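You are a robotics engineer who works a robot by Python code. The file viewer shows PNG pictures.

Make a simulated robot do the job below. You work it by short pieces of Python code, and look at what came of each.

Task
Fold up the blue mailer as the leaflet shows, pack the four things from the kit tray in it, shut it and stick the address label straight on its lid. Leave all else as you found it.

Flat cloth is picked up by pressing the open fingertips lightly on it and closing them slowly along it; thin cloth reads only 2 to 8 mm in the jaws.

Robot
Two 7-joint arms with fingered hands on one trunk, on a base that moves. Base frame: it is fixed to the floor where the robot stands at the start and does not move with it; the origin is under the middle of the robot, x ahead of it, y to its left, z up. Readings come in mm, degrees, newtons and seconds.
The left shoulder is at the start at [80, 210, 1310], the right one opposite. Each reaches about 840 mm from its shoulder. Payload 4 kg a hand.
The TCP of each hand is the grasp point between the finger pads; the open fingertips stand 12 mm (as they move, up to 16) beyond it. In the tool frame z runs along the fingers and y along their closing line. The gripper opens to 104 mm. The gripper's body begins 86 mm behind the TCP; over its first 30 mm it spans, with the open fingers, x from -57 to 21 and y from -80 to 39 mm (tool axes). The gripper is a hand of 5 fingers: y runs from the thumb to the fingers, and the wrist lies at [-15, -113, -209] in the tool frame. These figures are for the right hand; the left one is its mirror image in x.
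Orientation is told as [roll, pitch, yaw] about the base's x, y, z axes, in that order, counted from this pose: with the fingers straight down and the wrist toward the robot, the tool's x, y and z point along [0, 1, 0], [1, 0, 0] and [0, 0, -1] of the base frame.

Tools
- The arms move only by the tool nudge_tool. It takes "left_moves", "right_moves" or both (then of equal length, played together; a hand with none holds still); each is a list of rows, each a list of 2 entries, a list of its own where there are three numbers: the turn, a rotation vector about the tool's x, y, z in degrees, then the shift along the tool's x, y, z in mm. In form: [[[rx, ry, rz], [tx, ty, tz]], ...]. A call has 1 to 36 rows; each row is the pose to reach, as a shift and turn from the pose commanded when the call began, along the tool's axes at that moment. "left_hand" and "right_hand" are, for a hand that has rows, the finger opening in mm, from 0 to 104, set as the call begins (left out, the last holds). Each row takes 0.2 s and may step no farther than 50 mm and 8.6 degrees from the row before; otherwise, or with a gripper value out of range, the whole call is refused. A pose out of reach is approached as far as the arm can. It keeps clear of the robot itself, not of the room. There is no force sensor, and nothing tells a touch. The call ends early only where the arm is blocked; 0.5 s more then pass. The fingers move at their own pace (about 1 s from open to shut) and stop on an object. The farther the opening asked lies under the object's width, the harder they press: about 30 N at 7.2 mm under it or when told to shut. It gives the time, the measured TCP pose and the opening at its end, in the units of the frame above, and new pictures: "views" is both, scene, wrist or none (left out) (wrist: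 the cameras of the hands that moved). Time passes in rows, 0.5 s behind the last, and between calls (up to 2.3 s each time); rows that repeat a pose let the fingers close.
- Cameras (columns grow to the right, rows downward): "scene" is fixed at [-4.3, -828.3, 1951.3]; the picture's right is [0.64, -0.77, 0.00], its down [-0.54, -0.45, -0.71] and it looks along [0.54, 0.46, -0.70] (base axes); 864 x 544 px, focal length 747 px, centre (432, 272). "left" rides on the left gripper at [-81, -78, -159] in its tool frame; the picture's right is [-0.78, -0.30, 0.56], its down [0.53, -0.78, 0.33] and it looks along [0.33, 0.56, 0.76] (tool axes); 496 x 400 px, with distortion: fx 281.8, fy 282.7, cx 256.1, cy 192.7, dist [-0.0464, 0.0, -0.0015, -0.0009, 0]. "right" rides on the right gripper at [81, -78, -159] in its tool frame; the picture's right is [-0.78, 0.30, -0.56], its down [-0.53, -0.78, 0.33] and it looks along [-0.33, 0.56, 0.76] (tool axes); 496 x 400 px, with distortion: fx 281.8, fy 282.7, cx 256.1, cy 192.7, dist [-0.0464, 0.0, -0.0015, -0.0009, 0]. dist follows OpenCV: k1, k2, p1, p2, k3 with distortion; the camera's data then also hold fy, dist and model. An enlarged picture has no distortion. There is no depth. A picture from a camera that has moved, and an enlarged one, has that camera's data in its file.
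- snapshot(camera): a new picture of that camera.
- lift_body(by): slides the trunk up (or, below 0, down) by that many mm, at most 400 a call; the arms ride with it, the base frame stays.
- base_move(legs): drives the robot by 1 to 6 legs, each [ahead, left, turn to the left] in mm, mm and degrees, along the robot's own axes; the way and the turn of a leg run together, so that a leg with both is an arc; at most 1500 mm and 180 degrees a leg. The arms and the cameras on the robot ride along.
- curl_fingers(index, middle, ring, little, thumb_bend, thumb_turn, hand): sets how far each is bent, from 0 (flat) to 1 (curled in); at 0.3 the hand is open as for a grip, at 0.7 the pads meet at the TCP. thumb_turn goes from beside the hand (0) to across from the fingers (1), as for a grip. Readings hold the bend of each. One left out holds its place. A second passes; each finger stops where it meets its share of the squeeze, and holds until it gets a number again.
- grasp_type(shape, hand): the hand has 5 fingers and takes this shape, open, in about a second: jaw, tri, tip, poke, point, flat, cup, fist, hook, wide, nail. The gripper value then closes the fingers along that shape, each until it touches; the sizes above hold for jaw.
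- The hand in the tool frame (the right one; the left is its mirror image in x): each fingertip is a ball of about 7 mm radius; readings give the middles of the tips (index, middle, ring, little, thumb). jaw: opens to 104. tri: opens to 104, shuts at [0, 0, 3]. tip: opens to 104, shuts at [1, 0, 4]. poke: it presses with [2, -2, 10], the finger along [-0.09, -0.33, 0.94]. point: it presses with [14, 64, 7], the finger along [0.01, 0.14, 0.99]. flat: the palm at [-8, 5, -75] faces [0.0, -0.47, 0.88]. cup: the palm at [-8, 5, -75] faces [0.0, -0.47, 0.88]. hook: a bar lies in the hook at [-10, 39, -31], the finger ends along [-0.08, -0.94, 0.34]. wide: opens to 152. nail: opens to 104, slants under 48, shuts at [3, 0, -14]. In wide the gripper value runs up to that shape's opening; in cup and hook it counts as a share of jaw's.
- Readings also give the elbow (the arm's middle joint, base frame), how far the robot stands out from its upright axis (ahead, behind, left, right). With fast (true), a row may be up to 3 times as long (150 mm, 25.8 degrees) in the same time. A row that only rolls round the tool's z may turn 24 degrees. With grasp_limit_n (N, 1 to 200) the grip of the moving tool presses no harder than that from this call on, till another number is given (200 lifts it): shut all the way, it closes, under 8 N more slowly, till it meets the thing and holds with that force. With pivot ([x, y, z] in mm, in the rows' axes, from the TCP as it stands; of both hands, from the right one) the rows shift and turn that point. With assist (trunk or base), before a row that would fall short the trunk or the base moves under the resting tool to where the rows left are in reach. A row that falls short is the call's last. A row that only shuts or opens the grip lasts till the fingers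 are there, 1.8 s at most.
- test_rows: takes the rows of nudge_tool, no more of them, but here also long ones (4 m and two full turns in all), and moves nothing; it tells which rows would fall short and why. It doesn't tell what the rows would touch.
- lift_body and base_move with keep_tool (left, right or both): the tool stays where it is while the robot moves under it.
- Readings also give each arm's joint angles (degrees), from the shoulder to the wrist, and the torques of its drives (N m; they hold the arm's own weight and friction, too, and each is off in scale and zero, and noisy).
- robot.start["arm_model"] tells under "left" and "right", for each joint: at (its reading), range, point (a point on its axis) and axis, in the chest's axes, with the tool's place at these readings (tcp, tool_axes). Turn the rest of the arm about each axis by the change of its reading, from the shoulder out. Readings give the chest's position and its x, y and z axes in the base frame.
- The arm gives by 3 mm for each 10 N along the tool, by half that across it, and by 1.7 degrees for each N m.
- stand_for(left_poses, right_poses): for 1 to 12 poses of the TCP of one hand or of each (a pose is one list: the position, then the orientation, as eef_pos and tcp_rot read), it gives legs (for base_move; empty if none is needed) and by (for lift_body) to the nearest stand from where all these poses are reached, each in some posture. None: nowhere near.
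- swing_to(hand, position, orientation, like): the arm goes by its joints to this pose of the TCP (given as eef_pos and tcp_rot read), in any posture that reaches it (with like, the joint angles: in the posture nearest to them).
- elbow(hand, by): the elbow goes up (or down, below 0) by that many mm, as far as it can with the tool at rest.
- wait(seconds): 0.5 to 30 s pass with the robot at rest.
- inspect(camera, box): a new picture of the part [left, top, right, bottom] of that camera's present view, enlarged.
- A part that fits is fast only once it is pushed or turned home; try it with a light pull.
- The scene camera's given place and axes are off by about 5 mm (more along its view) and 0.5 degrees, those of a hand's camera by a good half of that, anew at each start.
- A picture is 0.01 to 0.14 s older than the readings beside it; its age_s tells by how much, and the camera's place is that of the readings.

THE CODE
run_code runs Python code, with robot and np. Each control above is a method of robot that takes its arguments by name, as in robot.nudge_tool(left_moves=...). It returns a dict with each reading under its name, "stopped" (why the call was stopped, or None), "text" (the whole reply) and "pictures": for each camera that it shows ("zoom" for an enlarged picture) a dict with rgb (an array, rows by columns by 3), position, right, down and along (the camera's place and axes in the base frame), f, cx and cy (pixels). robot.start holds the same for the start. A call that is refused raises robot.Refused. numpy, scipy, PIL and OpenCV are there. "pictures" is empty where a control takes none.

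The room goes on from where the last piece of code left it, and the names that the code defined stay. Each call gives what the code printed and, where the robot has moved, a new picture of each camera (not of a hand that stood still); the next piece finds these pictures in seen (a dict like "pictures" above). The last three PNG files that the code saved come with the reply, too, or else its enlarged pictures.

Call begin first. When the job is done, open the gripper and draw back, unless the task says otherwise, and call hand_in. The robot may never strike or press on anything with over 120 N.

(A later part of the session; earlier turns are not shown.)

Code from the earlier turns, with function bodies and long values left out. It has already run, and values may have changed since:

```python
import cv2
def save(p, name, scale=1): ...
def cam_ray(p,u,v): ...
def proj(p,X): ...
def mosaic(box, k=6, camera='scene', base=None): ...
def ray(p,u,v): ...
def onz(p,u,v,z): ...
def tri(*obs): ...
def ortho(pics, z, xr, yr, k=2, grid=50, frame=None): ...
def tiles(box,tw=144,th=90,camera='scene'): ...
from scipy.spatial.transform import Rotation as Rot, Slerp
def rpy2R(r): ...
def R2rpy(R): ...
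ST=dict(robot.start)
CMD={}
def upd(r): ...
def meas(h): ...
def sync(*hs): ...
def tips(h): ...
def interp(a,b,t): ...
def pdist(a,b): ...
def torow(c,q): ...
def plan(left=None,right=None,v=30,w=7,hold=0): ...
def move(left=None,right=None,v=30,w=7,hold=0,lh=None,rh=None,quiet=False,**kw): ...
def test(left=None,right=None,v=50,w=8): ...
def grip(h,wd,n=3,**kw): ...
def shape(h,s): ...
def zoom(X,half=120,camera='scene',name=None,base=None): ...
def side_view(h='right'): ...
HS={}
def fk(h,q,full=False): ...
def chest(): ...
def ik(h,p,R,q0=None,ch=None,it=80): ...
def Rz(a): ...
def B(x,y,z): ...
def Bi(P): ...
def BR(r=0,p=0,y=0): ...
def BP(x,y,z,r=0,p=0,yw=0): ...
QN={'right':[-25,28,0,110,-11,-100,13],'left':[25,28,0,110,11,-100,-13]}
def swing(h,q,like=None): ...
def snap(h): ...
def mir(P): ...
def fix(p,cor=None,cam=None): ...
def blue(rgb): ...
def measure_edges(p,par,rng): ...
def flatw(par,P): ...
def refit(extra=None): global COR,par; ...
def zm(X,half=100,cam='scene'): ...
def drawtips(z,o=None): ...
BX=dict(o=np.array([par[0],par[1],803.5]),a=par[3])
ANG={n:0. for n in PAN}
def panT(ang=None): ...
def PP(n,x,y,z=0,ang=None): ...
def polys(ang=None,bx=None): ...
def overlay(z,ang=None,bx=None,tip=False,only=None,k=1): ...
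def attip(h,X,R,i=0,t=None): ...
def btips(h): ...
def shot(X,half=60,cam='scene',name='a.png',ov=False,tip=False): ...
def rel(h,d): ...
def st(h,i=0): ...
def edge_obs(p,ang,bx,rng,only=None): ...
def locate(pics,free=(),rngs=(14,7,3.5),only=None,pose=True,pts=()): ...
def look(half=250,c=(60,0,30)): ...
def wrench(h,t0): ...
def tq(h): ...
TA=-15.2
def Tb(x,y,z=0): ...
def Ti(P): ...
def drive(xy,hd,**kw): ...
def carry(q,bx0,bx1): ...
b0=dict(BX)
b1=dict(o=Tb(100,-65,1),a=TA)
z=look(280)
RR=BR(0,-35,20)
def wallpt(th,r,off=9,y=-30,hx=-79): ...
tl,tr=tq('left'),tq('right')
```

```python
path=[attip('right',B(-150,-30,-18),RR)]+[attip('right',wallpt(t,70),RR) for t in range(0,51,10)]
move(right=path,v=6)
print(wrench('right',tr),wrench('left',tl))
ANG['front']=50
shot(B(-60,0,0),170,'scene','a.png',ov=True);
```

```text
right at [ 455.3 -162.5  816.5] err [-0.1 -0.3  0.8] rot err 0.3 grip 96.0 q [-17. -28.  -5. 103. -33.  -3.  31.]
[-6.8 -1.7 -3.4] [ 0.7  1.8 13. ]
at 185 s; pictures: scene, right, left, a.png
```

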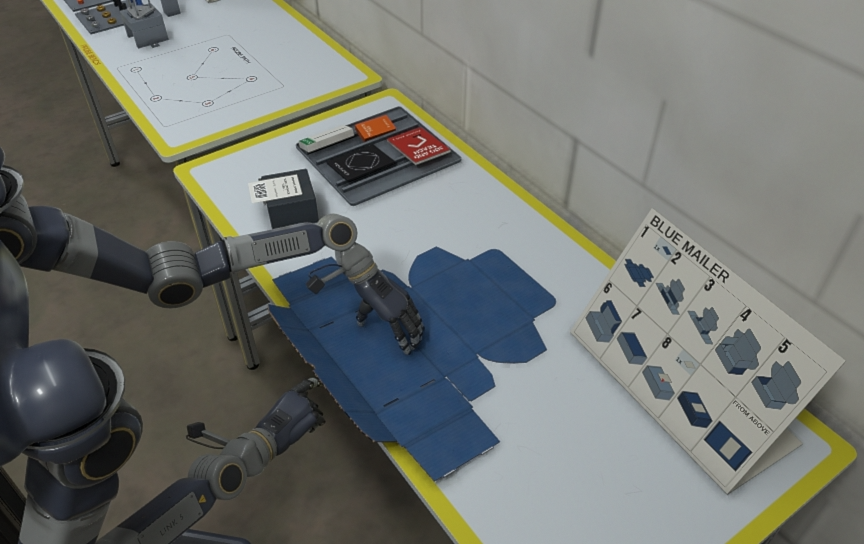

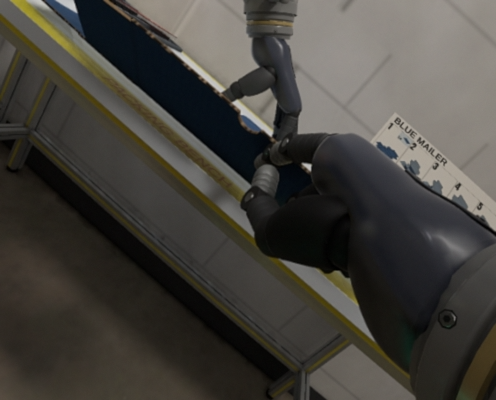

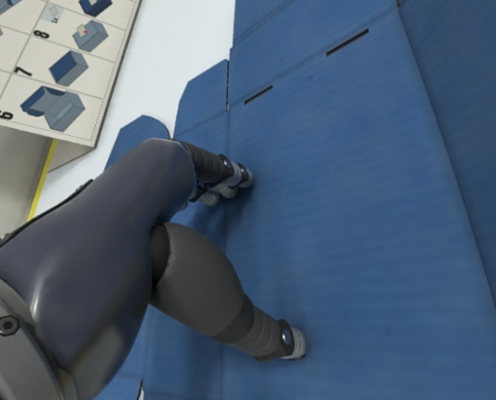

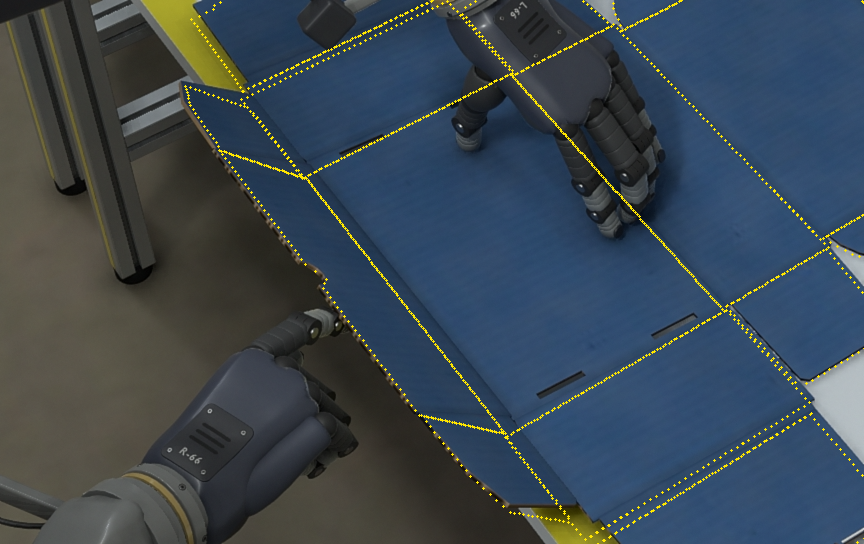

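```python
path=[attip('right',wallpt(t,68),BR(0,-35+(t-50)*.25,20)) for t in range(60,101,10)]
move(right=path,v=6)
ANG['front']=100
z1=zm(B(-60,0,0),170);o1=overlay(z1);l1=snap('left')
path=[attip('right',wallpt(t,68),BR(0,-35+(t-50)*.25,20)) for t in range(90,39,-10)]
move(right=path,v=10)
z2=zm(B(-60,0,0),170)
save(o1,'a.png');save(z2,'b.png')
```

```text
right at [ 501.7 -173.2  849.3] err [-0.2  1.8  0.9] rot err 0.4 grip 96.0 q [-48. -14.  23. 108.  -4. -36.  11.]
right at [ 449.6 -160.4  802.9] err [-1.  -0.4  2.4] rot err 0.3 grip 96.0 q [ -6. -29. -10.  98. -40.   6.  33.]
at 194 s; pictures: scene, right, a.png, b.png
```

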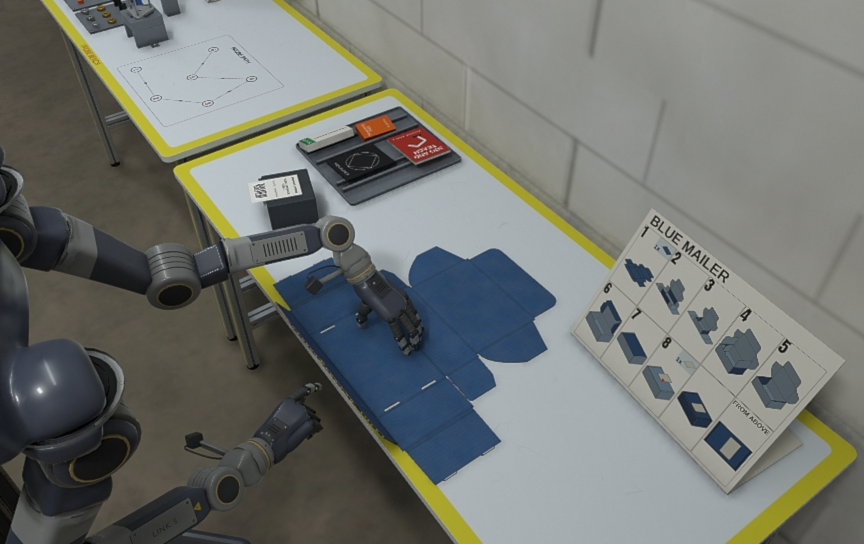

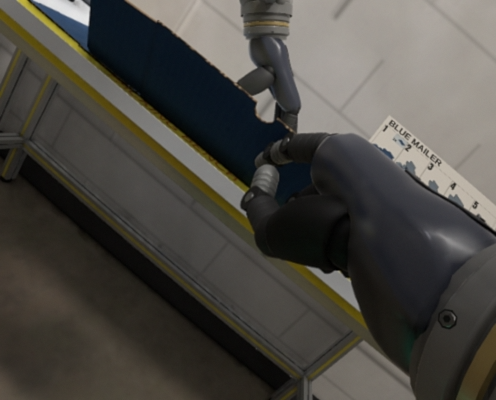

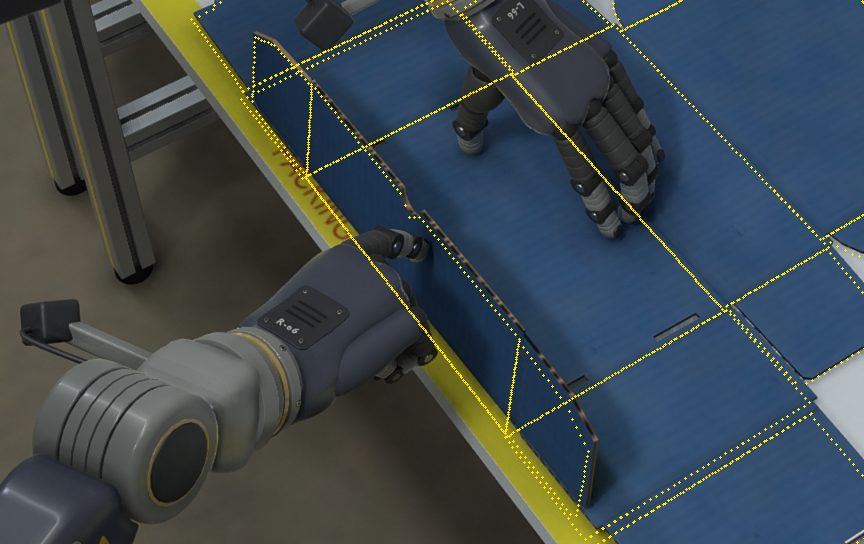

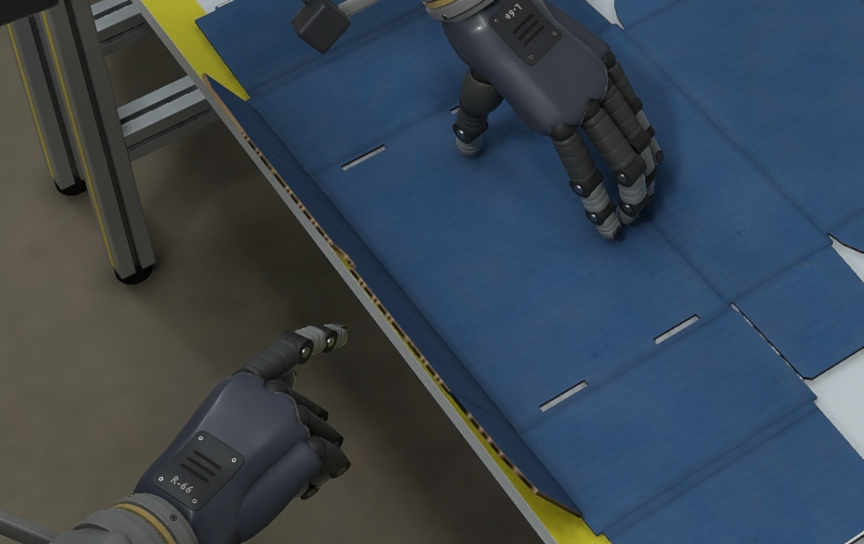

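```python
ANG['front']=58
FL=['soL','soR','siL','siR','beL','beR','lfL','lfR','tuck']
z=look(280);locate([z,snap('left')],only=FL)
locate([z2,snap('right')],free=['front'],only=['front','feL','feR'],pose=False,pts=[(z2,'feL',3,204,74),(z2,'feR',3,534,492)])
save(overlay(z2),'a.png')
upd(robot.wait(seconds=10));z3=zm(B(-60,0,0),170);save(overlay(z3),'b.png')
```

```text
n [66, 18] med 0.35 box [ 642.4 -149.1  803.5] -14.2 moved [ 3.1 -1. ] 0.7 {}
n [11, 9] med 0.78 box [ 642.4 -149.1  803.5] -14.2 moved [ 0. -0.] -0.0 {'front': np.float64(62.3)}
at 205 s; pictures: scene, left, a.png, b.png
```

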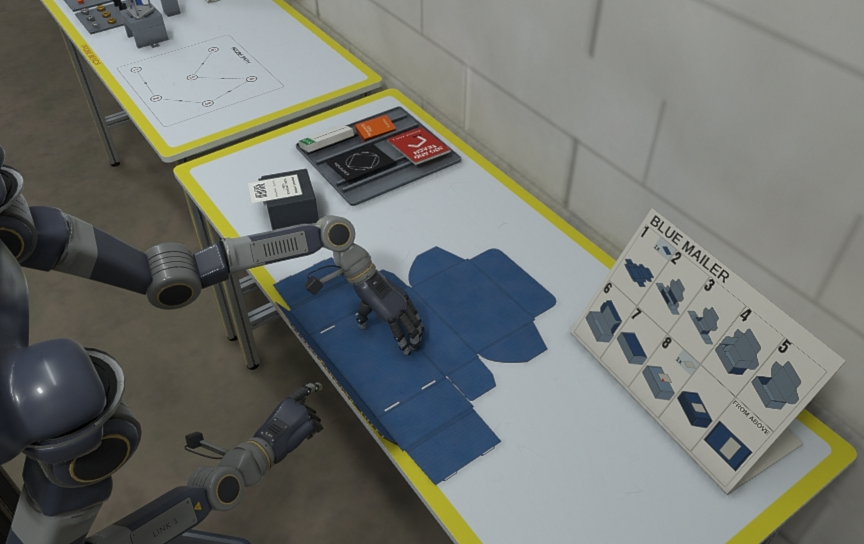

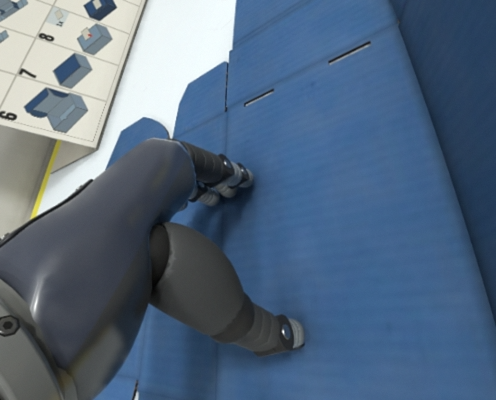

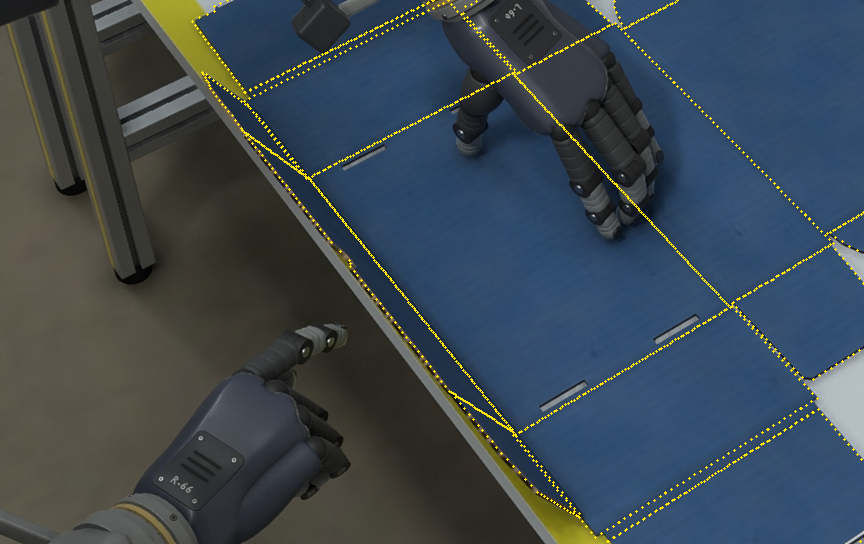

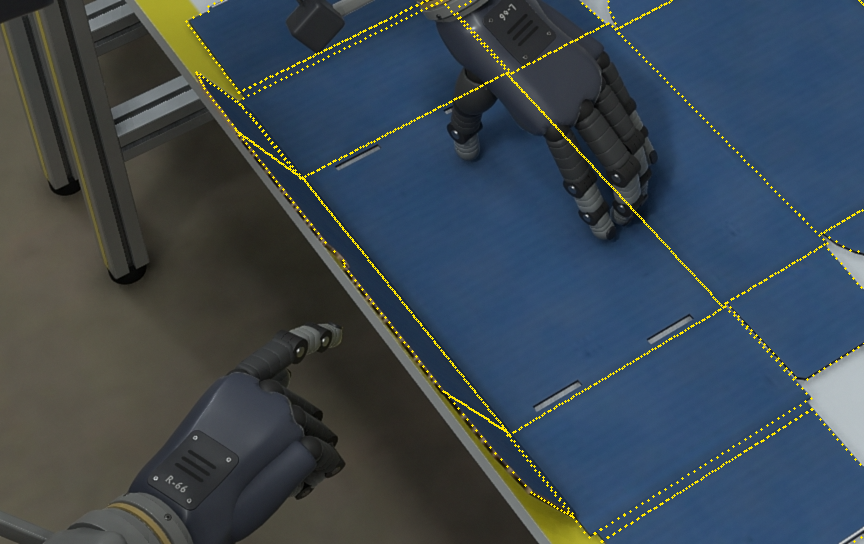

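```python
def fw(t): return attip('right',wallpt(t,68),BR(0,-35+(t-50)*.3,20-(t-50)*.12))
move(right=[fw(t) for t in range(60,131,10)],v=8)
ANG['front']=130
z1=zm(B(-60,0,0),170);o1=overlay(z1)
move(right=[fw(t) for t in range(120,49,-10)],v=12)
z2=zm(B(-60,0,0),170);ANG['front']=90
save(o1,'a.png');save(overlay(z2),'b.png')
```

```text
right at [ 530.5 -175.2  851.2] err [-0.8  0.8  2.4] rot err 0.4 grip 0.1 q [-43.   2.  20. 103. -11. -58.  14.]
right at [ 459.4 -167.6  813.8] err [ 0.6 -1.6  0.8] rot err 0.4 grip 96.1 q [-22. -27.  -0. 101. -42.  -3.  42.]
at 213 s; pictures: scene, right, left, a.png, b.png
```

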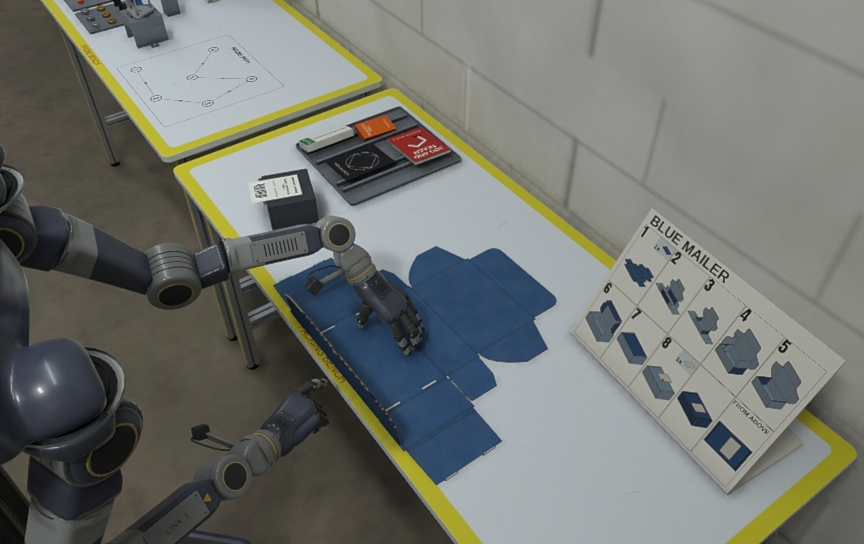

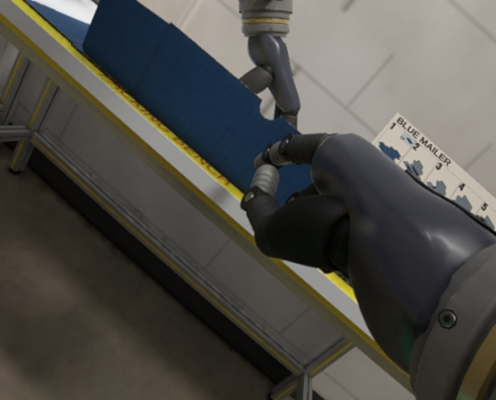

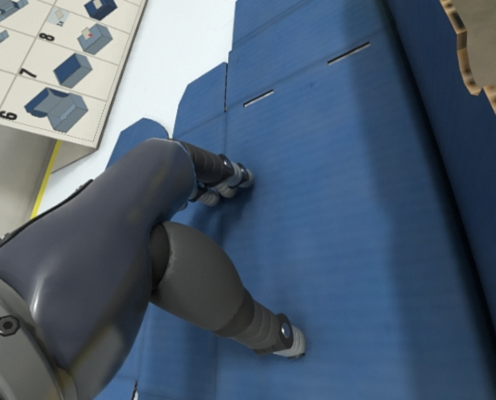

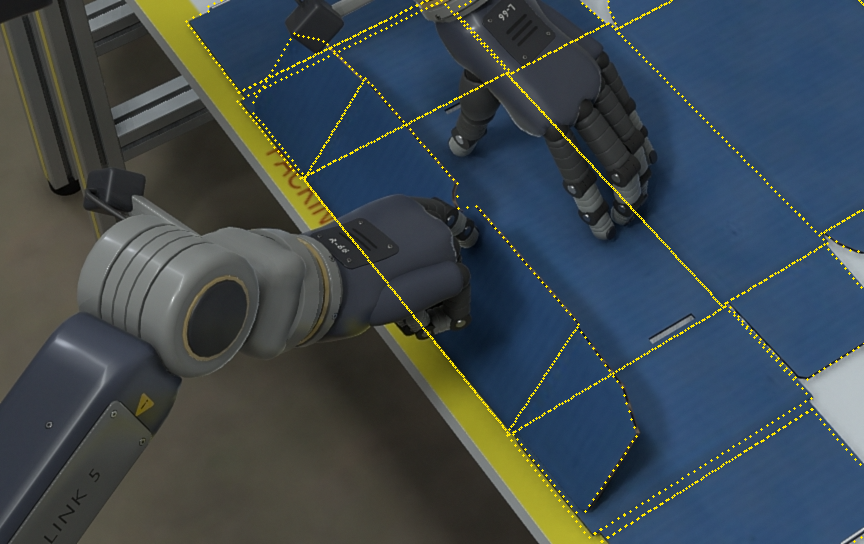

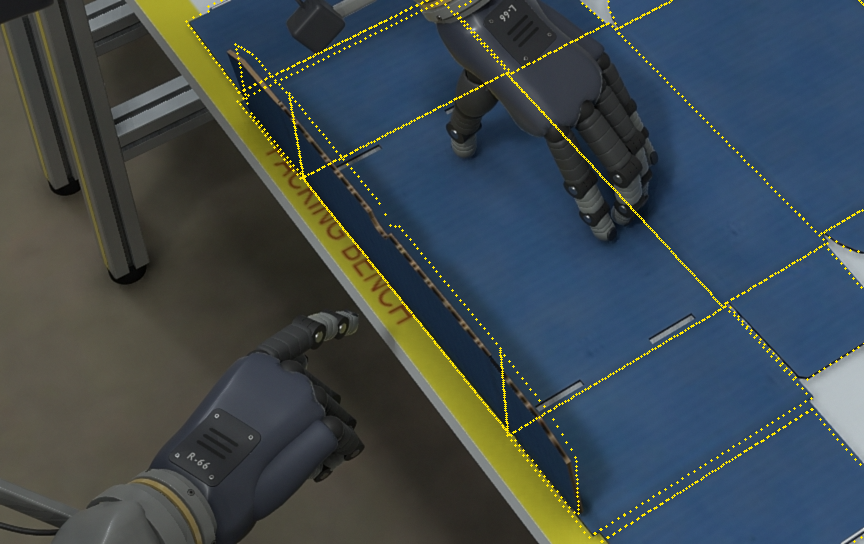

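```python
move(right=[fw(t) for t in list(range(60,131,10))+[133]],v=10,quiet=True)
move(right=[fw(t) for t in range(120,59,-10)],v=14,quiet=True)
move(left=rel('left',[0,0,130]),right=rel('right',[-20,-40,120]),quiet=True)
z=look(280);pl,pr=snap('left'),snap('right');locate([z,pl,pr],only=FL)
z2=zm(B(-60,0,0),170);ANG['front']=89;save(overlay(z2),'a.png')
save(np.hstack([overlay(pl),overlay(pr)]),'b.png')
```

```text
n [71, 26, 50] med 0.81 box [ 642.6 -150.4  803.5] -14.1 moved [ 0.5 -1.1] 0.2 {}
at 224 s; pictures: scene, right, left, a.png, b.png
```

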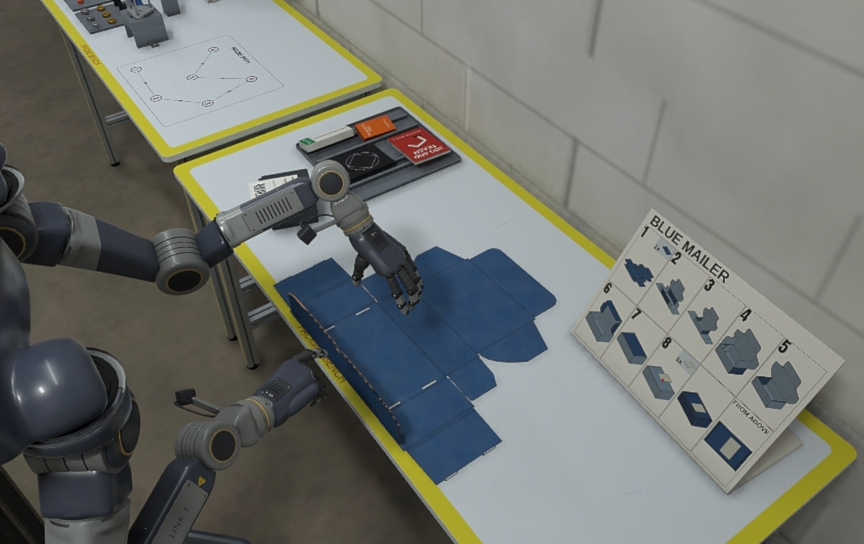

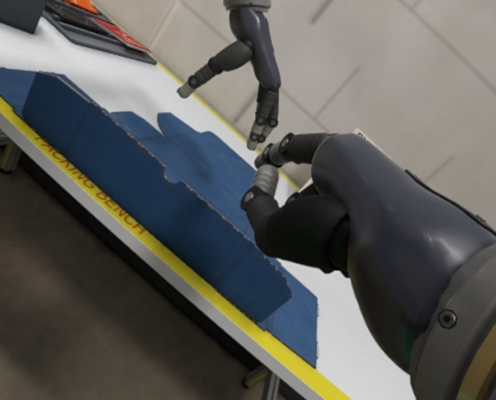

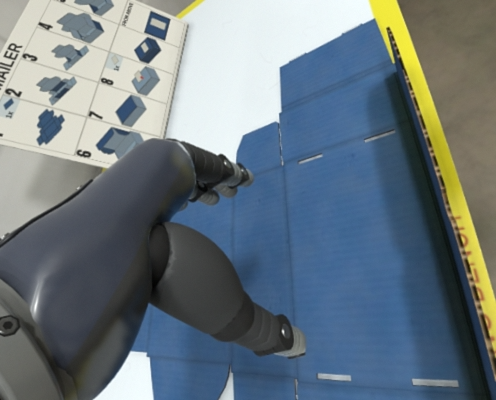

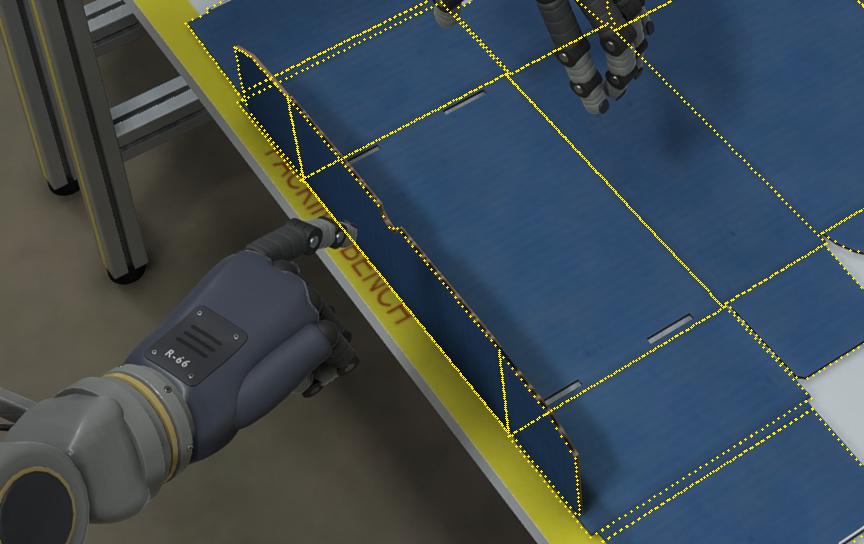

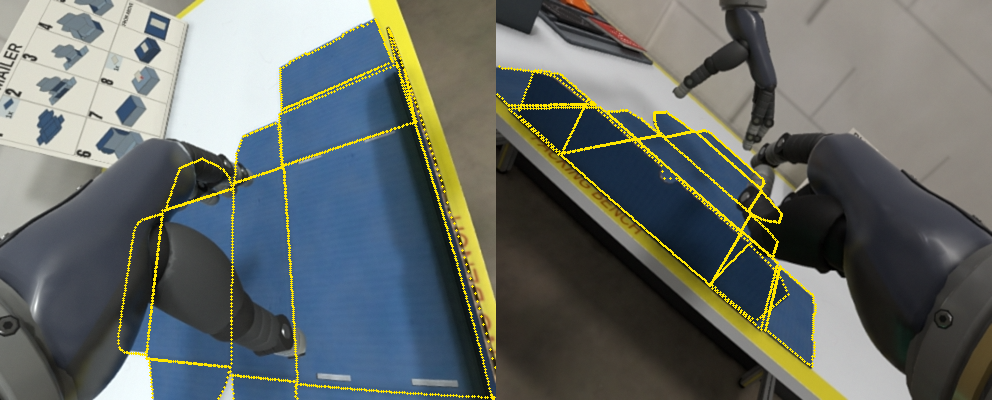

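```python
from scipy.optimize import brentq
def arcpts(a,b,L,out,n=7):
    c=np.linalg.norm(b-a);u=(b-a)/c;w=out-u*(out@u);w/=np.linalg.norm(w)
    if c>=L*.999: return [a+(b-a)*t for t in np.linspace(0,1,n)]
    al=brentq(lambda x:np.sin(x)/x-c/L,1e-3,np.pi-1e-3);r=L/2/al
    return [(a+b)/2+u*r*np.sin(t)+w*r*(np.cos(t)-np.cos(al)) for t in np.linspace(-al,al,n)]
def handsph(h,ft=None):
    ft=np.array(ST[h+'_fingertips'] if ft is None else ft,float).copy();m=1 if h=='right' else -1
    ft[:,0]*=m;S=[]
    w=np.array([-15,-113,-209.]);d=np.array([0,.6,.8])
    S+=[(w,50,'wrist'),(w+d*45,42,'wrist'),(w+d*80,36,'flange')]
    for a in np.radians(range(0,360,45)): S.append((w+d*95+28*(np.cos(a)*np.array([1,0,0])+np.sin(a)*np.array([0,.8,-.6])),11,'flange'))
    S+=[(np.array([86,-82,-168.]),24,'cam'),(np.array([50,-85,-168.]),10,'cam')]
    for x in(-40,-15,8):
        S+=[(np.array([x,-42,-112.]),19,'palm'),(np.array([x,-15,-104.]),17,'palm'),(np.array([x,10,-91.]),15,'palm'),(np.array([x,26,-79.]),12,'palm')]
    for i,(b,L) in enumerate([((8,28,-77),88),((-11,29,-77),94),((-28,27,-76),88),((-43,22,-74),70)]):
        b=np.array(b,float);u=ft[i]-b
        for k,p in enumerate(arcpts(b,ft[i],L,np.array([0,u[2],-u[1]]),8)): S.append((p,7 if k==7 else 8.5,'imrl'[i]+('T' if k==7 else '')))
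    b=np.array([2,-30,-95.]);u=ft[4]-b
    for k,p in enumerate(arcpts(b,ft[4],108,np.array([0,-u[2],u[1]]),8)): S.append((p,[15,15,14,12,10,9,9,7.5][k],'t'+('T' if k==7 else '')))
    P=np.array([s[0] for s in S]);P[:,0]*=m
    return P,np.array([s[1] for s in S],float),[s[2] for s in S]
def dpoly(X,P):
    n=np.cross(P[1]-P[0],P[2]-P[1]);n/=np.linalg.norm(n);e1=(P[1]-P[0])/np.linalg.norm(P[1]-P[0]);e2=np.cross(n,e1)
    c=np.c_[(P-P[0])@e1,(P-P[0])@e2].astype(np.float32);D=X-P[0]
    d2=np.array([max(0,-cv2.pointPolygonTest(c,(float(a),float(b)),True)) for a,b in zip(D@e1,D@e2)])
    return np.hypot(d2,D@n)
def tobox(lo,hi,X):
    T=Ti(X);return np.linalg.norm(np.maximum(0,np.maximum(np.array(lo)-T,T-np.array(hi))),axis=1)
ENV={'table':([6,-740,-30],[681,750,0]),'disp':([100,350,0],[250,510,100]),'tray':([298,350,0],[640,660,45]),'leaf':([430,-680,0],[680,-235,270])}
def clear(h,q,ang=None,ft=None,lim=12,skip=(),bx=None):
    P,r,nm=handsph(h,ft);X=q[0]+P@q[1].T;out={}
    for n,Pl in polys(ang,bx).items():
        if n in skip: continue
        d=dpoly(X,Pl)-r-1;k=d.argmin()
        if d[k]<lim: out[n]=(nm[k],int(round(d[k])))
    for n,(lo,hi) in ENV.items():
        d=tobox(lo,hi,X)-r;k=d.argmin()
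        if d[k]<lim and n not in skip: out[n]=(nm[k],int(round(d[k])))
    return out
def hh(ql,qr,fl=None,fr=None):
    P,r,n=handsph('left',fl);Q,s,m=handsph('right',fr)
    D=np.linalg.norm((ql[0]+P@ql[1].T)[:,None]-(qr[0]+Q@qr[1].T)[None],axis=2)-r[:,None]-s[None];i,j=np.unravel_index(D.argmin(),D.shape);return n[i],m[j],int(D[i,j])
def FT(h,s,wd=None):
    f=HS[(s,wd)].copy()
    if h=='left': f[:,0]*=-1
    return f
def A(**k): a=dict(ANG);a.update(k);return a
def chest_at(tx,ty,hd=TA,z=None): c=Tb(tx,ty);c[2]=z or ST['chest position'][2];return c,Rz(hd)
def reach(h,qs,ch=None,q0=None):
    q=q0 if q0 is not None else QN[h];o=[]
    for p,R in ([qs] if isinstance(qs,tuple) else qs):
        q,e,m,pts=ik(h,p,R,q,ch);o.append((round(float(e),1),int(m),int(q[3])))
    return o
print(ST['chest position'],Ti(BX['o']))
ff=FT('right','flat');fm=ff[1]
for tx in(-360,-320,-290):
    ch=chest_at(tx,-130,z=1240)
    print(tx,reach('left',[BP(-79,-95,60),BP(-79,-95,150)],ch),reach('right',[attip('right',B(250,-215,9),BR(0,-12,55),t=fm),attip('right',B(262,-130,9),BR(0,-12,55),t=fm)],ch),reach('left',BP(20,-20,8,0,0,-30),ch))
print(clear('right',attip('right',B(250,-215,9),BR(0,-12,55),t=fm),ft=ff,lim=40))
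```

```text
[88.2, -0.8, 1239.0] [103.4 -65.5   1. ]
-360 [(0.0, 26, 102), (0.0, 13, 110)] [(0.0, 3, 5), (0.0, 11, 13)] [(0.0, 50, 90)]
-320 [(0.0, 23, 107), (0.0, 10, 115)] [(0.0, 30, 32), (0.0, 34, 36)] [(0.0, 49, 97)]
-290 [(0.0, 21, 110), (0.0, 8, 118)] [(0.0, 41, 44), (0.0, 46, 48)] [(0.0, 44, 102)]
{'lfR': ('iT', 20), 'table': ('rT', 1)}
at 224 s; pictures: none, as the robot has not moved
```

```python
move(left=BP(-30,160,190,0,0,-10),right=BP(-60,-330,170,0,0,20),quiet=True)
drive(Tb(-305,-130),TA)
shape('right','flat');grip('left',55,3)
z=look(280);locate([z,snap('left'),snap('right')],only=FL)
RS=BR(0,-12,55);fm=np.array(ST['right_fingertips'][1]);print(ST['right_fingertips'])
q=attip('right',B(235,-225,60),RS,t=fm);print(clear('right',q,lim=60))
move(left=BP(-79,-95,130),right=q)
move(left=BP(-79,-95,56),right=attip('right',B(238,-222,10),RS,t=fm),v=15)
print(btips('left'),btips('right'))
shot(B(80,-120,30),200,'scene','a.png');
```

```text
robot [234.5, -108.1, -14.8] [-301.5 -131.8]
n [61, 39, 27] med 0.52 box [ 643.3 -150.4  803.5] -14.1 moved [0.7 0.1] -0.0 {}
[[12.0, 96.6, -25.4], [-11.0, 105.7, -19.0], [-31.4, 96.8, -24.4], [-54.7, 75.2, -37.1], [41.2, 55.9, -47.2]]
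{'table': ('mT', 54)}
left at [ 546.6 -222.6  936.9] err [3.  0.7 3.4] rot err 0.2 grip 54.2 q [ -31.   14.  -33.  117.  -27. -109.   51.]
right at [ 734.8 -483.2  822.7] err [ 0.5 -0.6 -0.2] rot err 0.2 grip 0.0 q [ 28.  35. -14.  57.  55. -77. -78.]
left at [ 545.1 -221.2  860.2] err [1.5 2.1 0.7] rot err 0.1 grip 54.2 q [-29.   3. -32. 110. -31. -92.  55.]
right at [ 738.  -479.1  772.4] err [ 0.1  1.3 -0.5] rot err 0.2 grip 0.0 q [ 26.  35. -13.  47.  57. -71. -85.]
[[ -44.   -98.6   53. ]
 [ -43.7  -81.7   52.4]
 [ -43.1  -66.2   56.9]
 [ -41.7  -49.5   68.3]
 [-113.1  -92.5   54.2]] [[ 213.2 -216.1   14. ]
 [ 237.9 -221.     9.6]
 [ 249.  -240.7   13. ]
 [ 254.4 -273.6   20.8]
 [ 163.8 -235.6   26.8]]
at 240 s; pictures: scene, right, left, a.png
```

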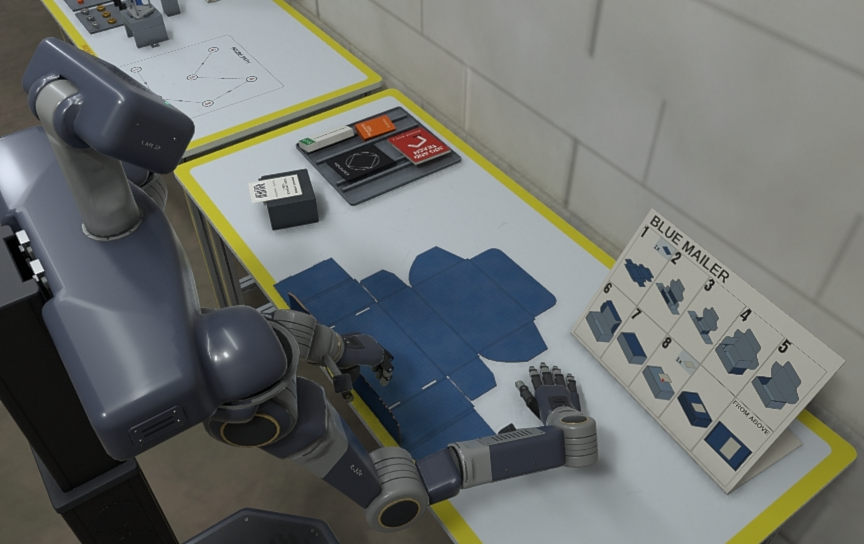

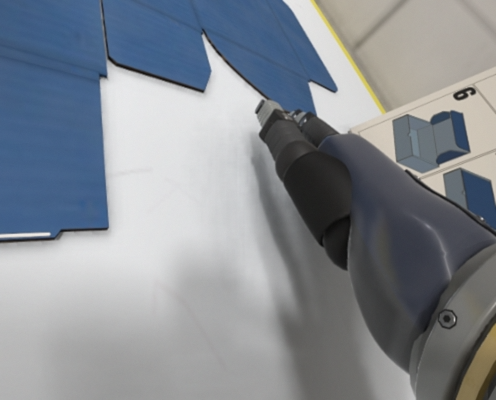

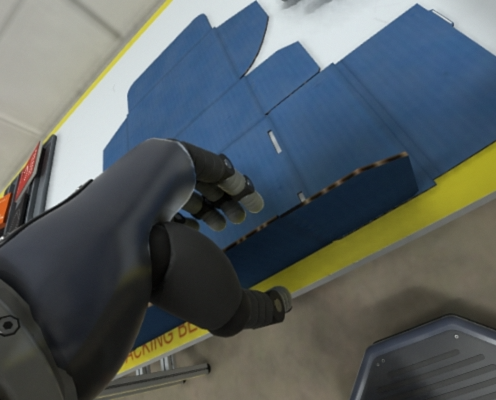

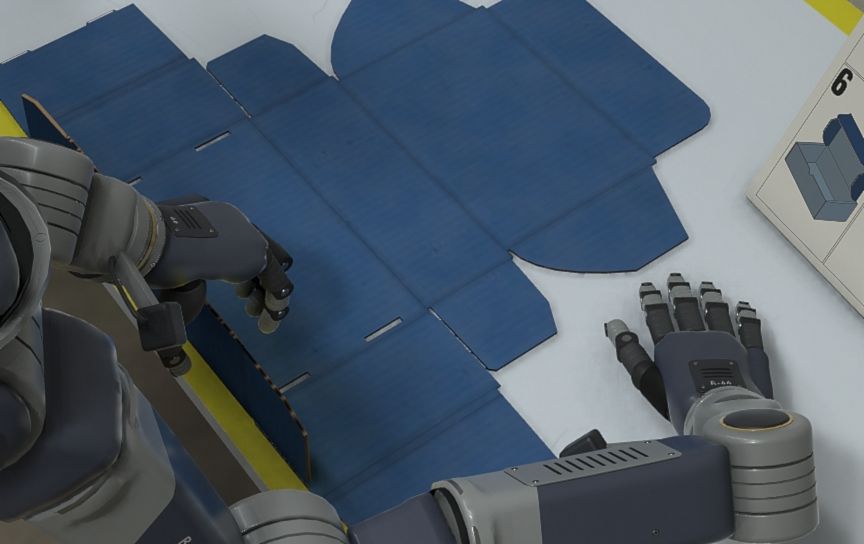

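```python
def rotq(q,P,axis,deg):
    R=Rot.from_rotvec(np.radians(deg)*np.array(axis)/np.linalg.norm(axis)).as_matrix();return (P+R@(q[0]-P),R@q[1])
Ps=B(283,186,0);axs=B(283,186,0)-B(387,101,0)
def tiltbx(deg):
    o,R=rotq((BX['o'],Rz(BX['a'])),Ps,axs,deg);return dict(o=o,a=BX['a'],tilt=Rz(BX['a']).T@R)
print(Bi(CMD['right'][0]+CMD['right'][1]@[86,-82,-168]))
for d in(4,7,10):
    bx=tiltbx(d);print(d,bx['o'][2]-803.5,Bi(polys(bx=bx)['lfR'][4]),clear('right',CMD['right'],bx=bx,lim=40))
```

```text
[  35.5 -342.1  116.7]
4 22.538963374495665 [ 230.6 -185.3   22.4] {'beR': ('tT', 38), 'lfR': ('iT', 29), 'table': ('mT', 4)}
7 39.37711469702515 [ 231.7 -184.1   39.2] {'lfR': ('iT', 37), 'table': ('mT', 4)}
10 56.10733608523992 [ 233.2 -182.1   55.8] {'siR': ('cam', 31), 'table': ('mT', 4)}
at 240 s; pictures: none, as the robot has not moved
```

```python
grip('left',0,5,grasp_limit_n=15);print(ST['left_grip_width'],btips('left'))
q0=CMD['left']
move(left=[rotq(q0,Ps,axs,d) for d in(2,4,6,8)],v=6)
z=zm(B(80,-120,30),200);save(overlay(z,bx=tiltbx(8)),'a.png')
save(overlay(snap('right'),bx=tiltbx(8),k=2),'b.png')
```

```text
0.0 [[-74.7 -96.1  52.8]
 [-74.5 -81.4  54.1]
 [-74.8 -65.1  55.7]
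 [-76.4 -49.6  68.8]
 [-88.7 -91.9  54.3]]
left at [ 553.2 -215.5  922.4] err [-0.1  0.6  1.3] rot err 0.2 grip 0.0 q [ -26.   10.  -28.  119.  -19. -103.   49.]
at 246 s; pictures: scene, left, a.png, b.png
```

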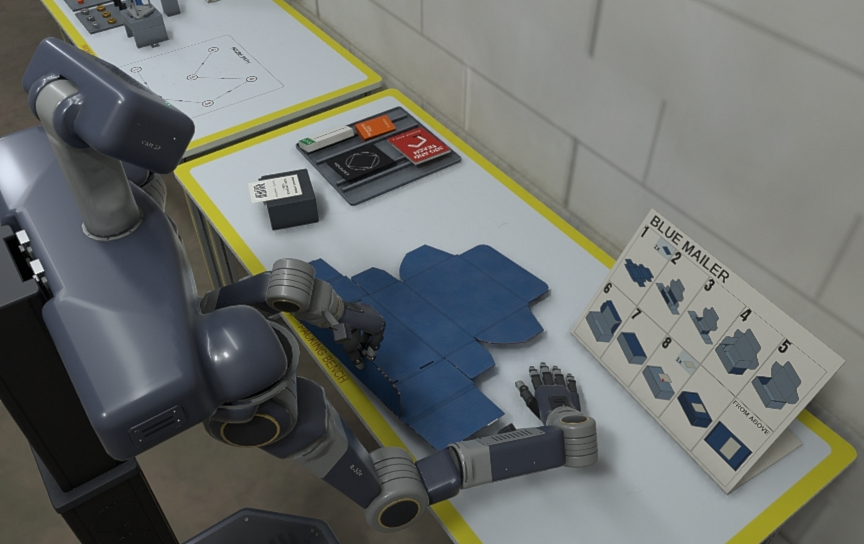

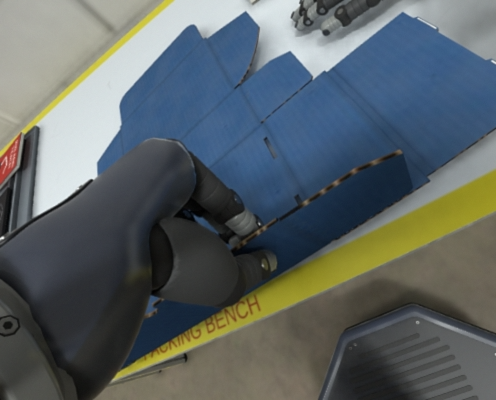

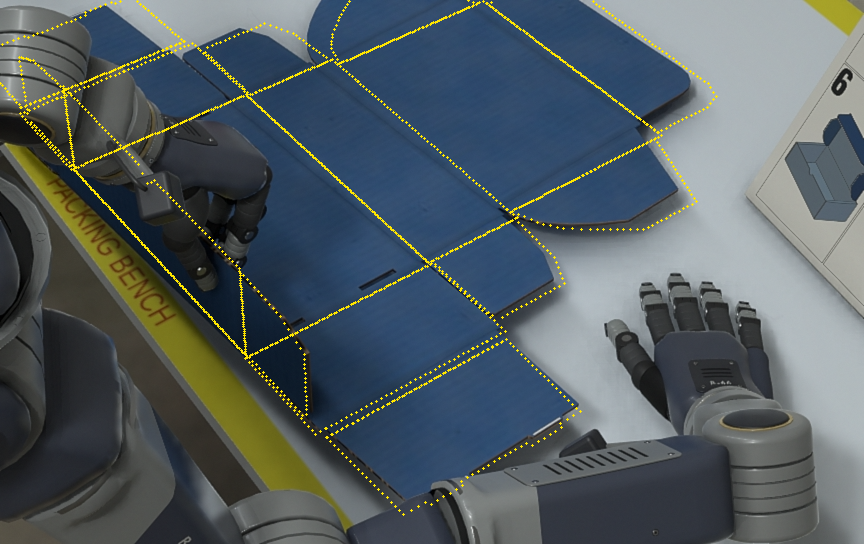

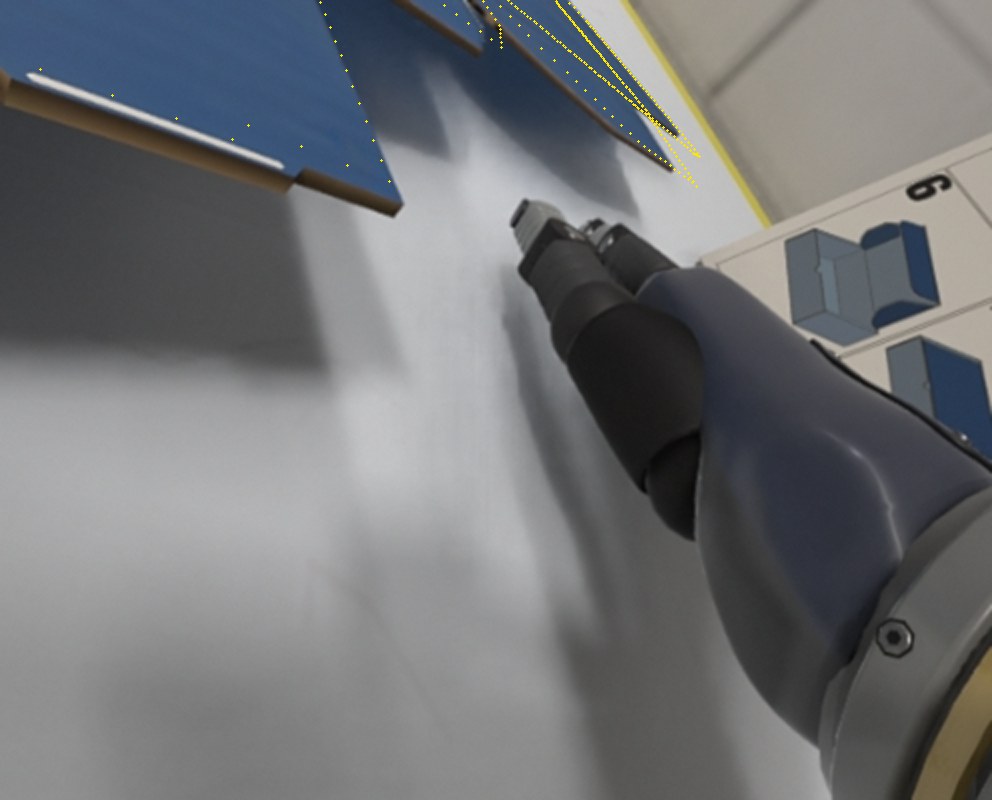

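```python
RS=BR(0,-13,76)
qa=attip('right',B(245,-215,10),RS,t=fm);qb=attip('right',B(252,-128,10),RS,t=fm)
print(reach('right',[qa,qb],q0=ST['right_joint angles']),clear('right',qa,bx=tiltbx(8),lim=30),clear('right',qb,bx=tiltbx(8),lim=30),clear('right',qb,lim=30))
move(right=[qa,qb],v=10)
move(left=[rotq(q0,Ps,axs,d) for d in(6,4,2,0.3)],v=6)
grip('left',60,4)
move(left=rel('left',[0,0,70]),quiet=True)
z=zm(B(100,-60,30),220);save(overlay(z),'a.png')
```

```text
[(105.1, 1, 3), (58.9, 1, 3)] {'table': ('mT', 4)} {'lid': ('mT', 22), 'beR': ('tT', 29), 'lfR': ('i', -6), 'table': ('mT', 4), 'leaf': ('lT', 30)} {'lid': ('mT', 10), 'lfR': ('mT', 2), 'table': ('mT', 4), 'leaf': ('lT', 30)}
['right hand out of reach, approached as far as the arm can: row 5 (row 5: joint 4 at its end (1 is at the shoulder); short by 10.0 mm and 5.0 degrees)']
right err [-36.3 -76.8   1.7]
Traceback (most recent call last):
  File "code41", line 5, in <module>
    move(right=[qa,qb],v=10)
    ~~~~^^^^^^^^^^^^^^^^^^^^
  File "code7", line 37, in move
    raise RuntimeError('move ended early')
RuntimeError: move ended early
at 247 s; pictures: scene, right
```

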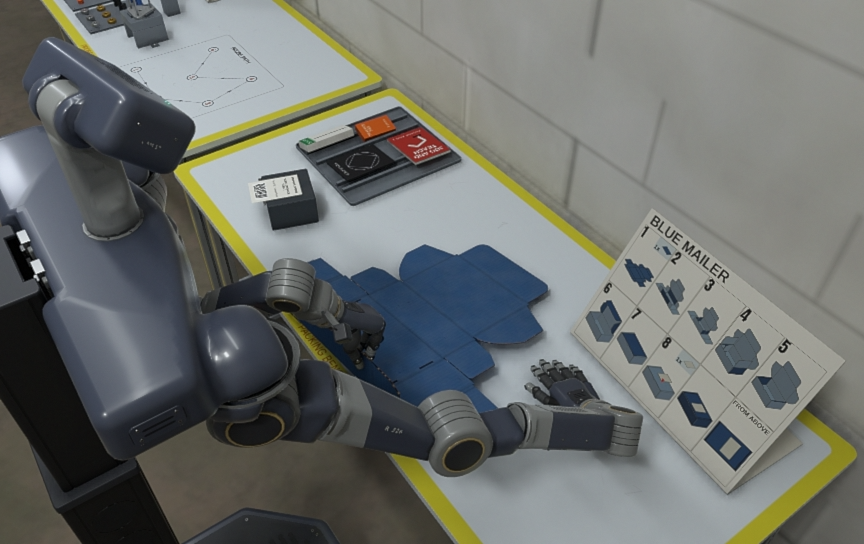

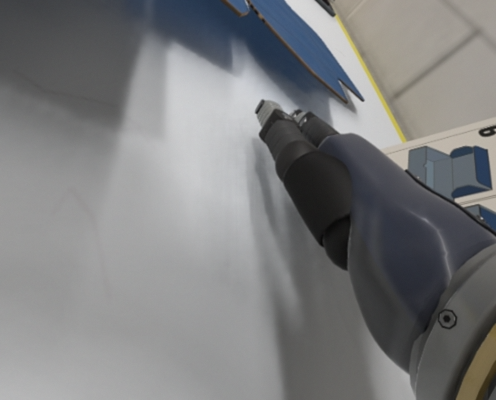

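```python
print(btips('right')[1],ST['chest position'])
for yw,x in((55,255),(60,250),(63,245)):
    RS=BR(0,-11,yw)
    qa=attip('right',B(x-15,-215,10),RS,t=fm);qb=attip('right',B(x,-135,10),RS,t=fm)
    print(yw,reach('right',[qa,qb],q0=ST['right_joint angles']),clear('right',qb,bx=tiltbx(8),lim=30),clear('right',qb,lim=30))
```

```text
[ 243.5 -214.3   10.8] [240.3, -108.1, 1239.7]
55 [(0.0, 45, 47), (0.0, 47, 49)] {'lid': ('i', 21), 'beR': ('t', 18), 'lfR': ('i', -8), 'siR': ('cam', 27), 'table': ('mT', 4)} {'lid': ('iT', 15), 'beR': ('t', 25), 'lfR': ('mT', 2), 'table': ('mT', 4)}
60 [(0.0, 39, 41), (0.0, 41, 43)] {'lid': ('iT', 24), 'beR': ('t', 17), 'lfR': ('i', -6), 'siR': ('cam', 25), 'table': ('mT', 4)} {'lid': ('iT', 17), 'beR': ('t', 24), 'lfR': ('mT', 2), 'table': ('mT', 4)}
63 [(0.0, 35, 37), (0.0, 38, 40)] {'lid': ('iT', 25), 'beR': ('tT', 16), 'lfR': ('i', -3), 'siR': ('cam', 25), 'table': ('mT', 4)} {'lid': ('mT', 17), 'beR': ('t', 22), 'lfR': ('mT', 2), 'table': ('mT', 4)}
at 247 s; pictures: none, as the robot has not moved
```

```python
def go(left=None,right=None,**kw):
    t=test(left,right)
    if not t.startswith('every row is in reach'): print(t[:700]);raise RuntimeError('not in reach')
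    return move(left,right,**kw)
RS=BR(0,-11,60)
qa=attip('right',B(235,-215,10),RS,t=fm);qb=attip('right',B(250,-135,10),RS,t=fm)
go(right=[qa,qb],v=10)
go(left=[rotq(q0,Ps,axs,d) for d in(6,4,2,0.3)],v=6)
grip('left',60,4)
move(left=rel('left',[0,0,70]),quiet=True)
z=zm(B(100,-60,30),220);save(overlay(z),'a.png')
```

```text
right at [ 776.  -405.9  775.6] err [0.5 0.5 0.9] rot err 0.4 grip 0.0 q [ 18.  37. -17.  45.  58. -66. -81.]
left at [ 543.6 -223.   861.4] err [-0.2  0.2 -0.4] rot err 0.3 grip 0.0 q [-29.   3. -32. 110. -30. -93.  55.]
at 258 s; pictures: scene, right, left, a.png
```

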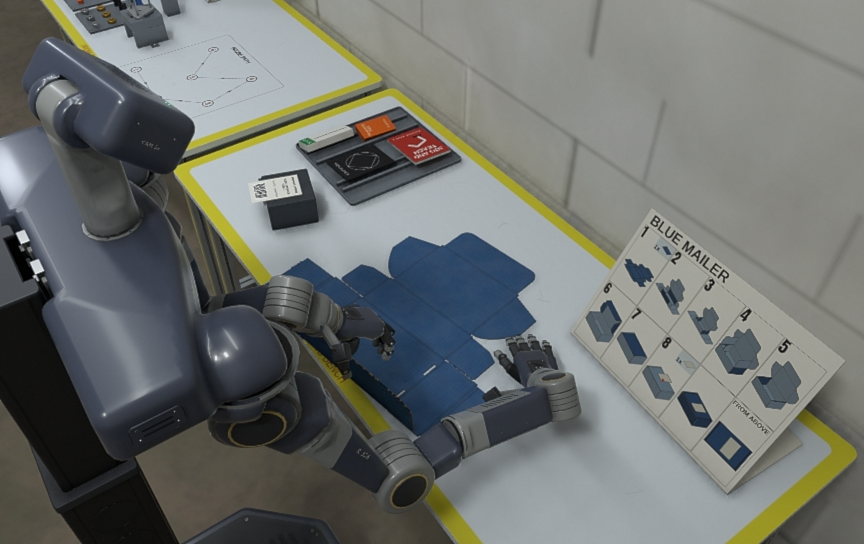

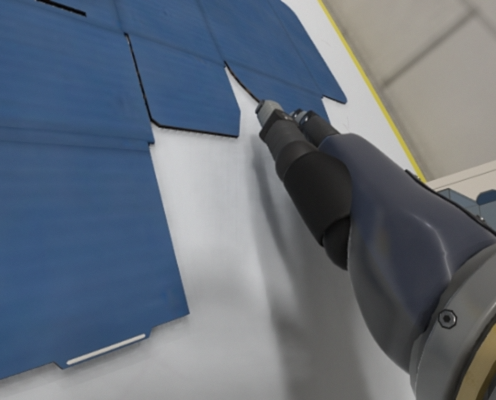

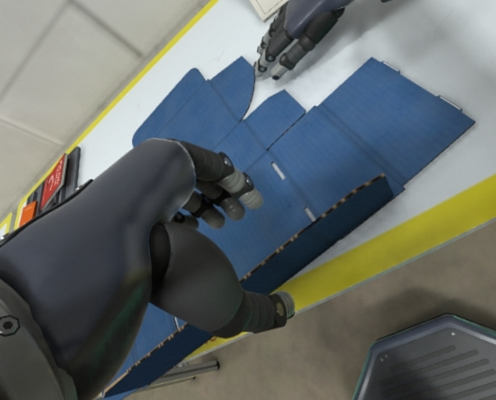

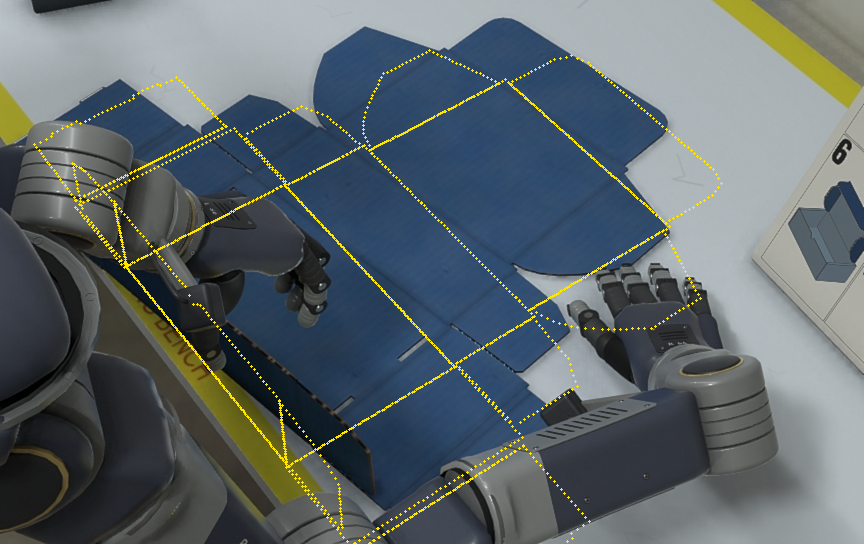

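```python
BX['a']+=11;BX['o']=B(3,15,0)
z=look(280);pl,pr=snap('left'),snap('right');locate([z,pl,pr],only=FL,rngs=(25,12,5,3),free=['back'])
save(overlay(z),'a.png')
shot(tips('right')[1],60,'scene','b.png');shot(tips('right')[1],70,'left','c.png');print(btips('right'))
```

```text
n [56, 49, 28] med 0.81 box [ 651.  -133.8  803.5] -4.7 moved [3.7 1.9] -1.6 {'back': np.float64(0.2)}
[[ 194.  -185.1   14.2]
 [ 217.  -192.2    7.3]
 [ 228.  -211.5   15.2]
 [ 231.  -244.6   23.3]
 [ 143.6 -199.8   29.4]]
at 258 s; pictures: a.png, b.png, c.png
```

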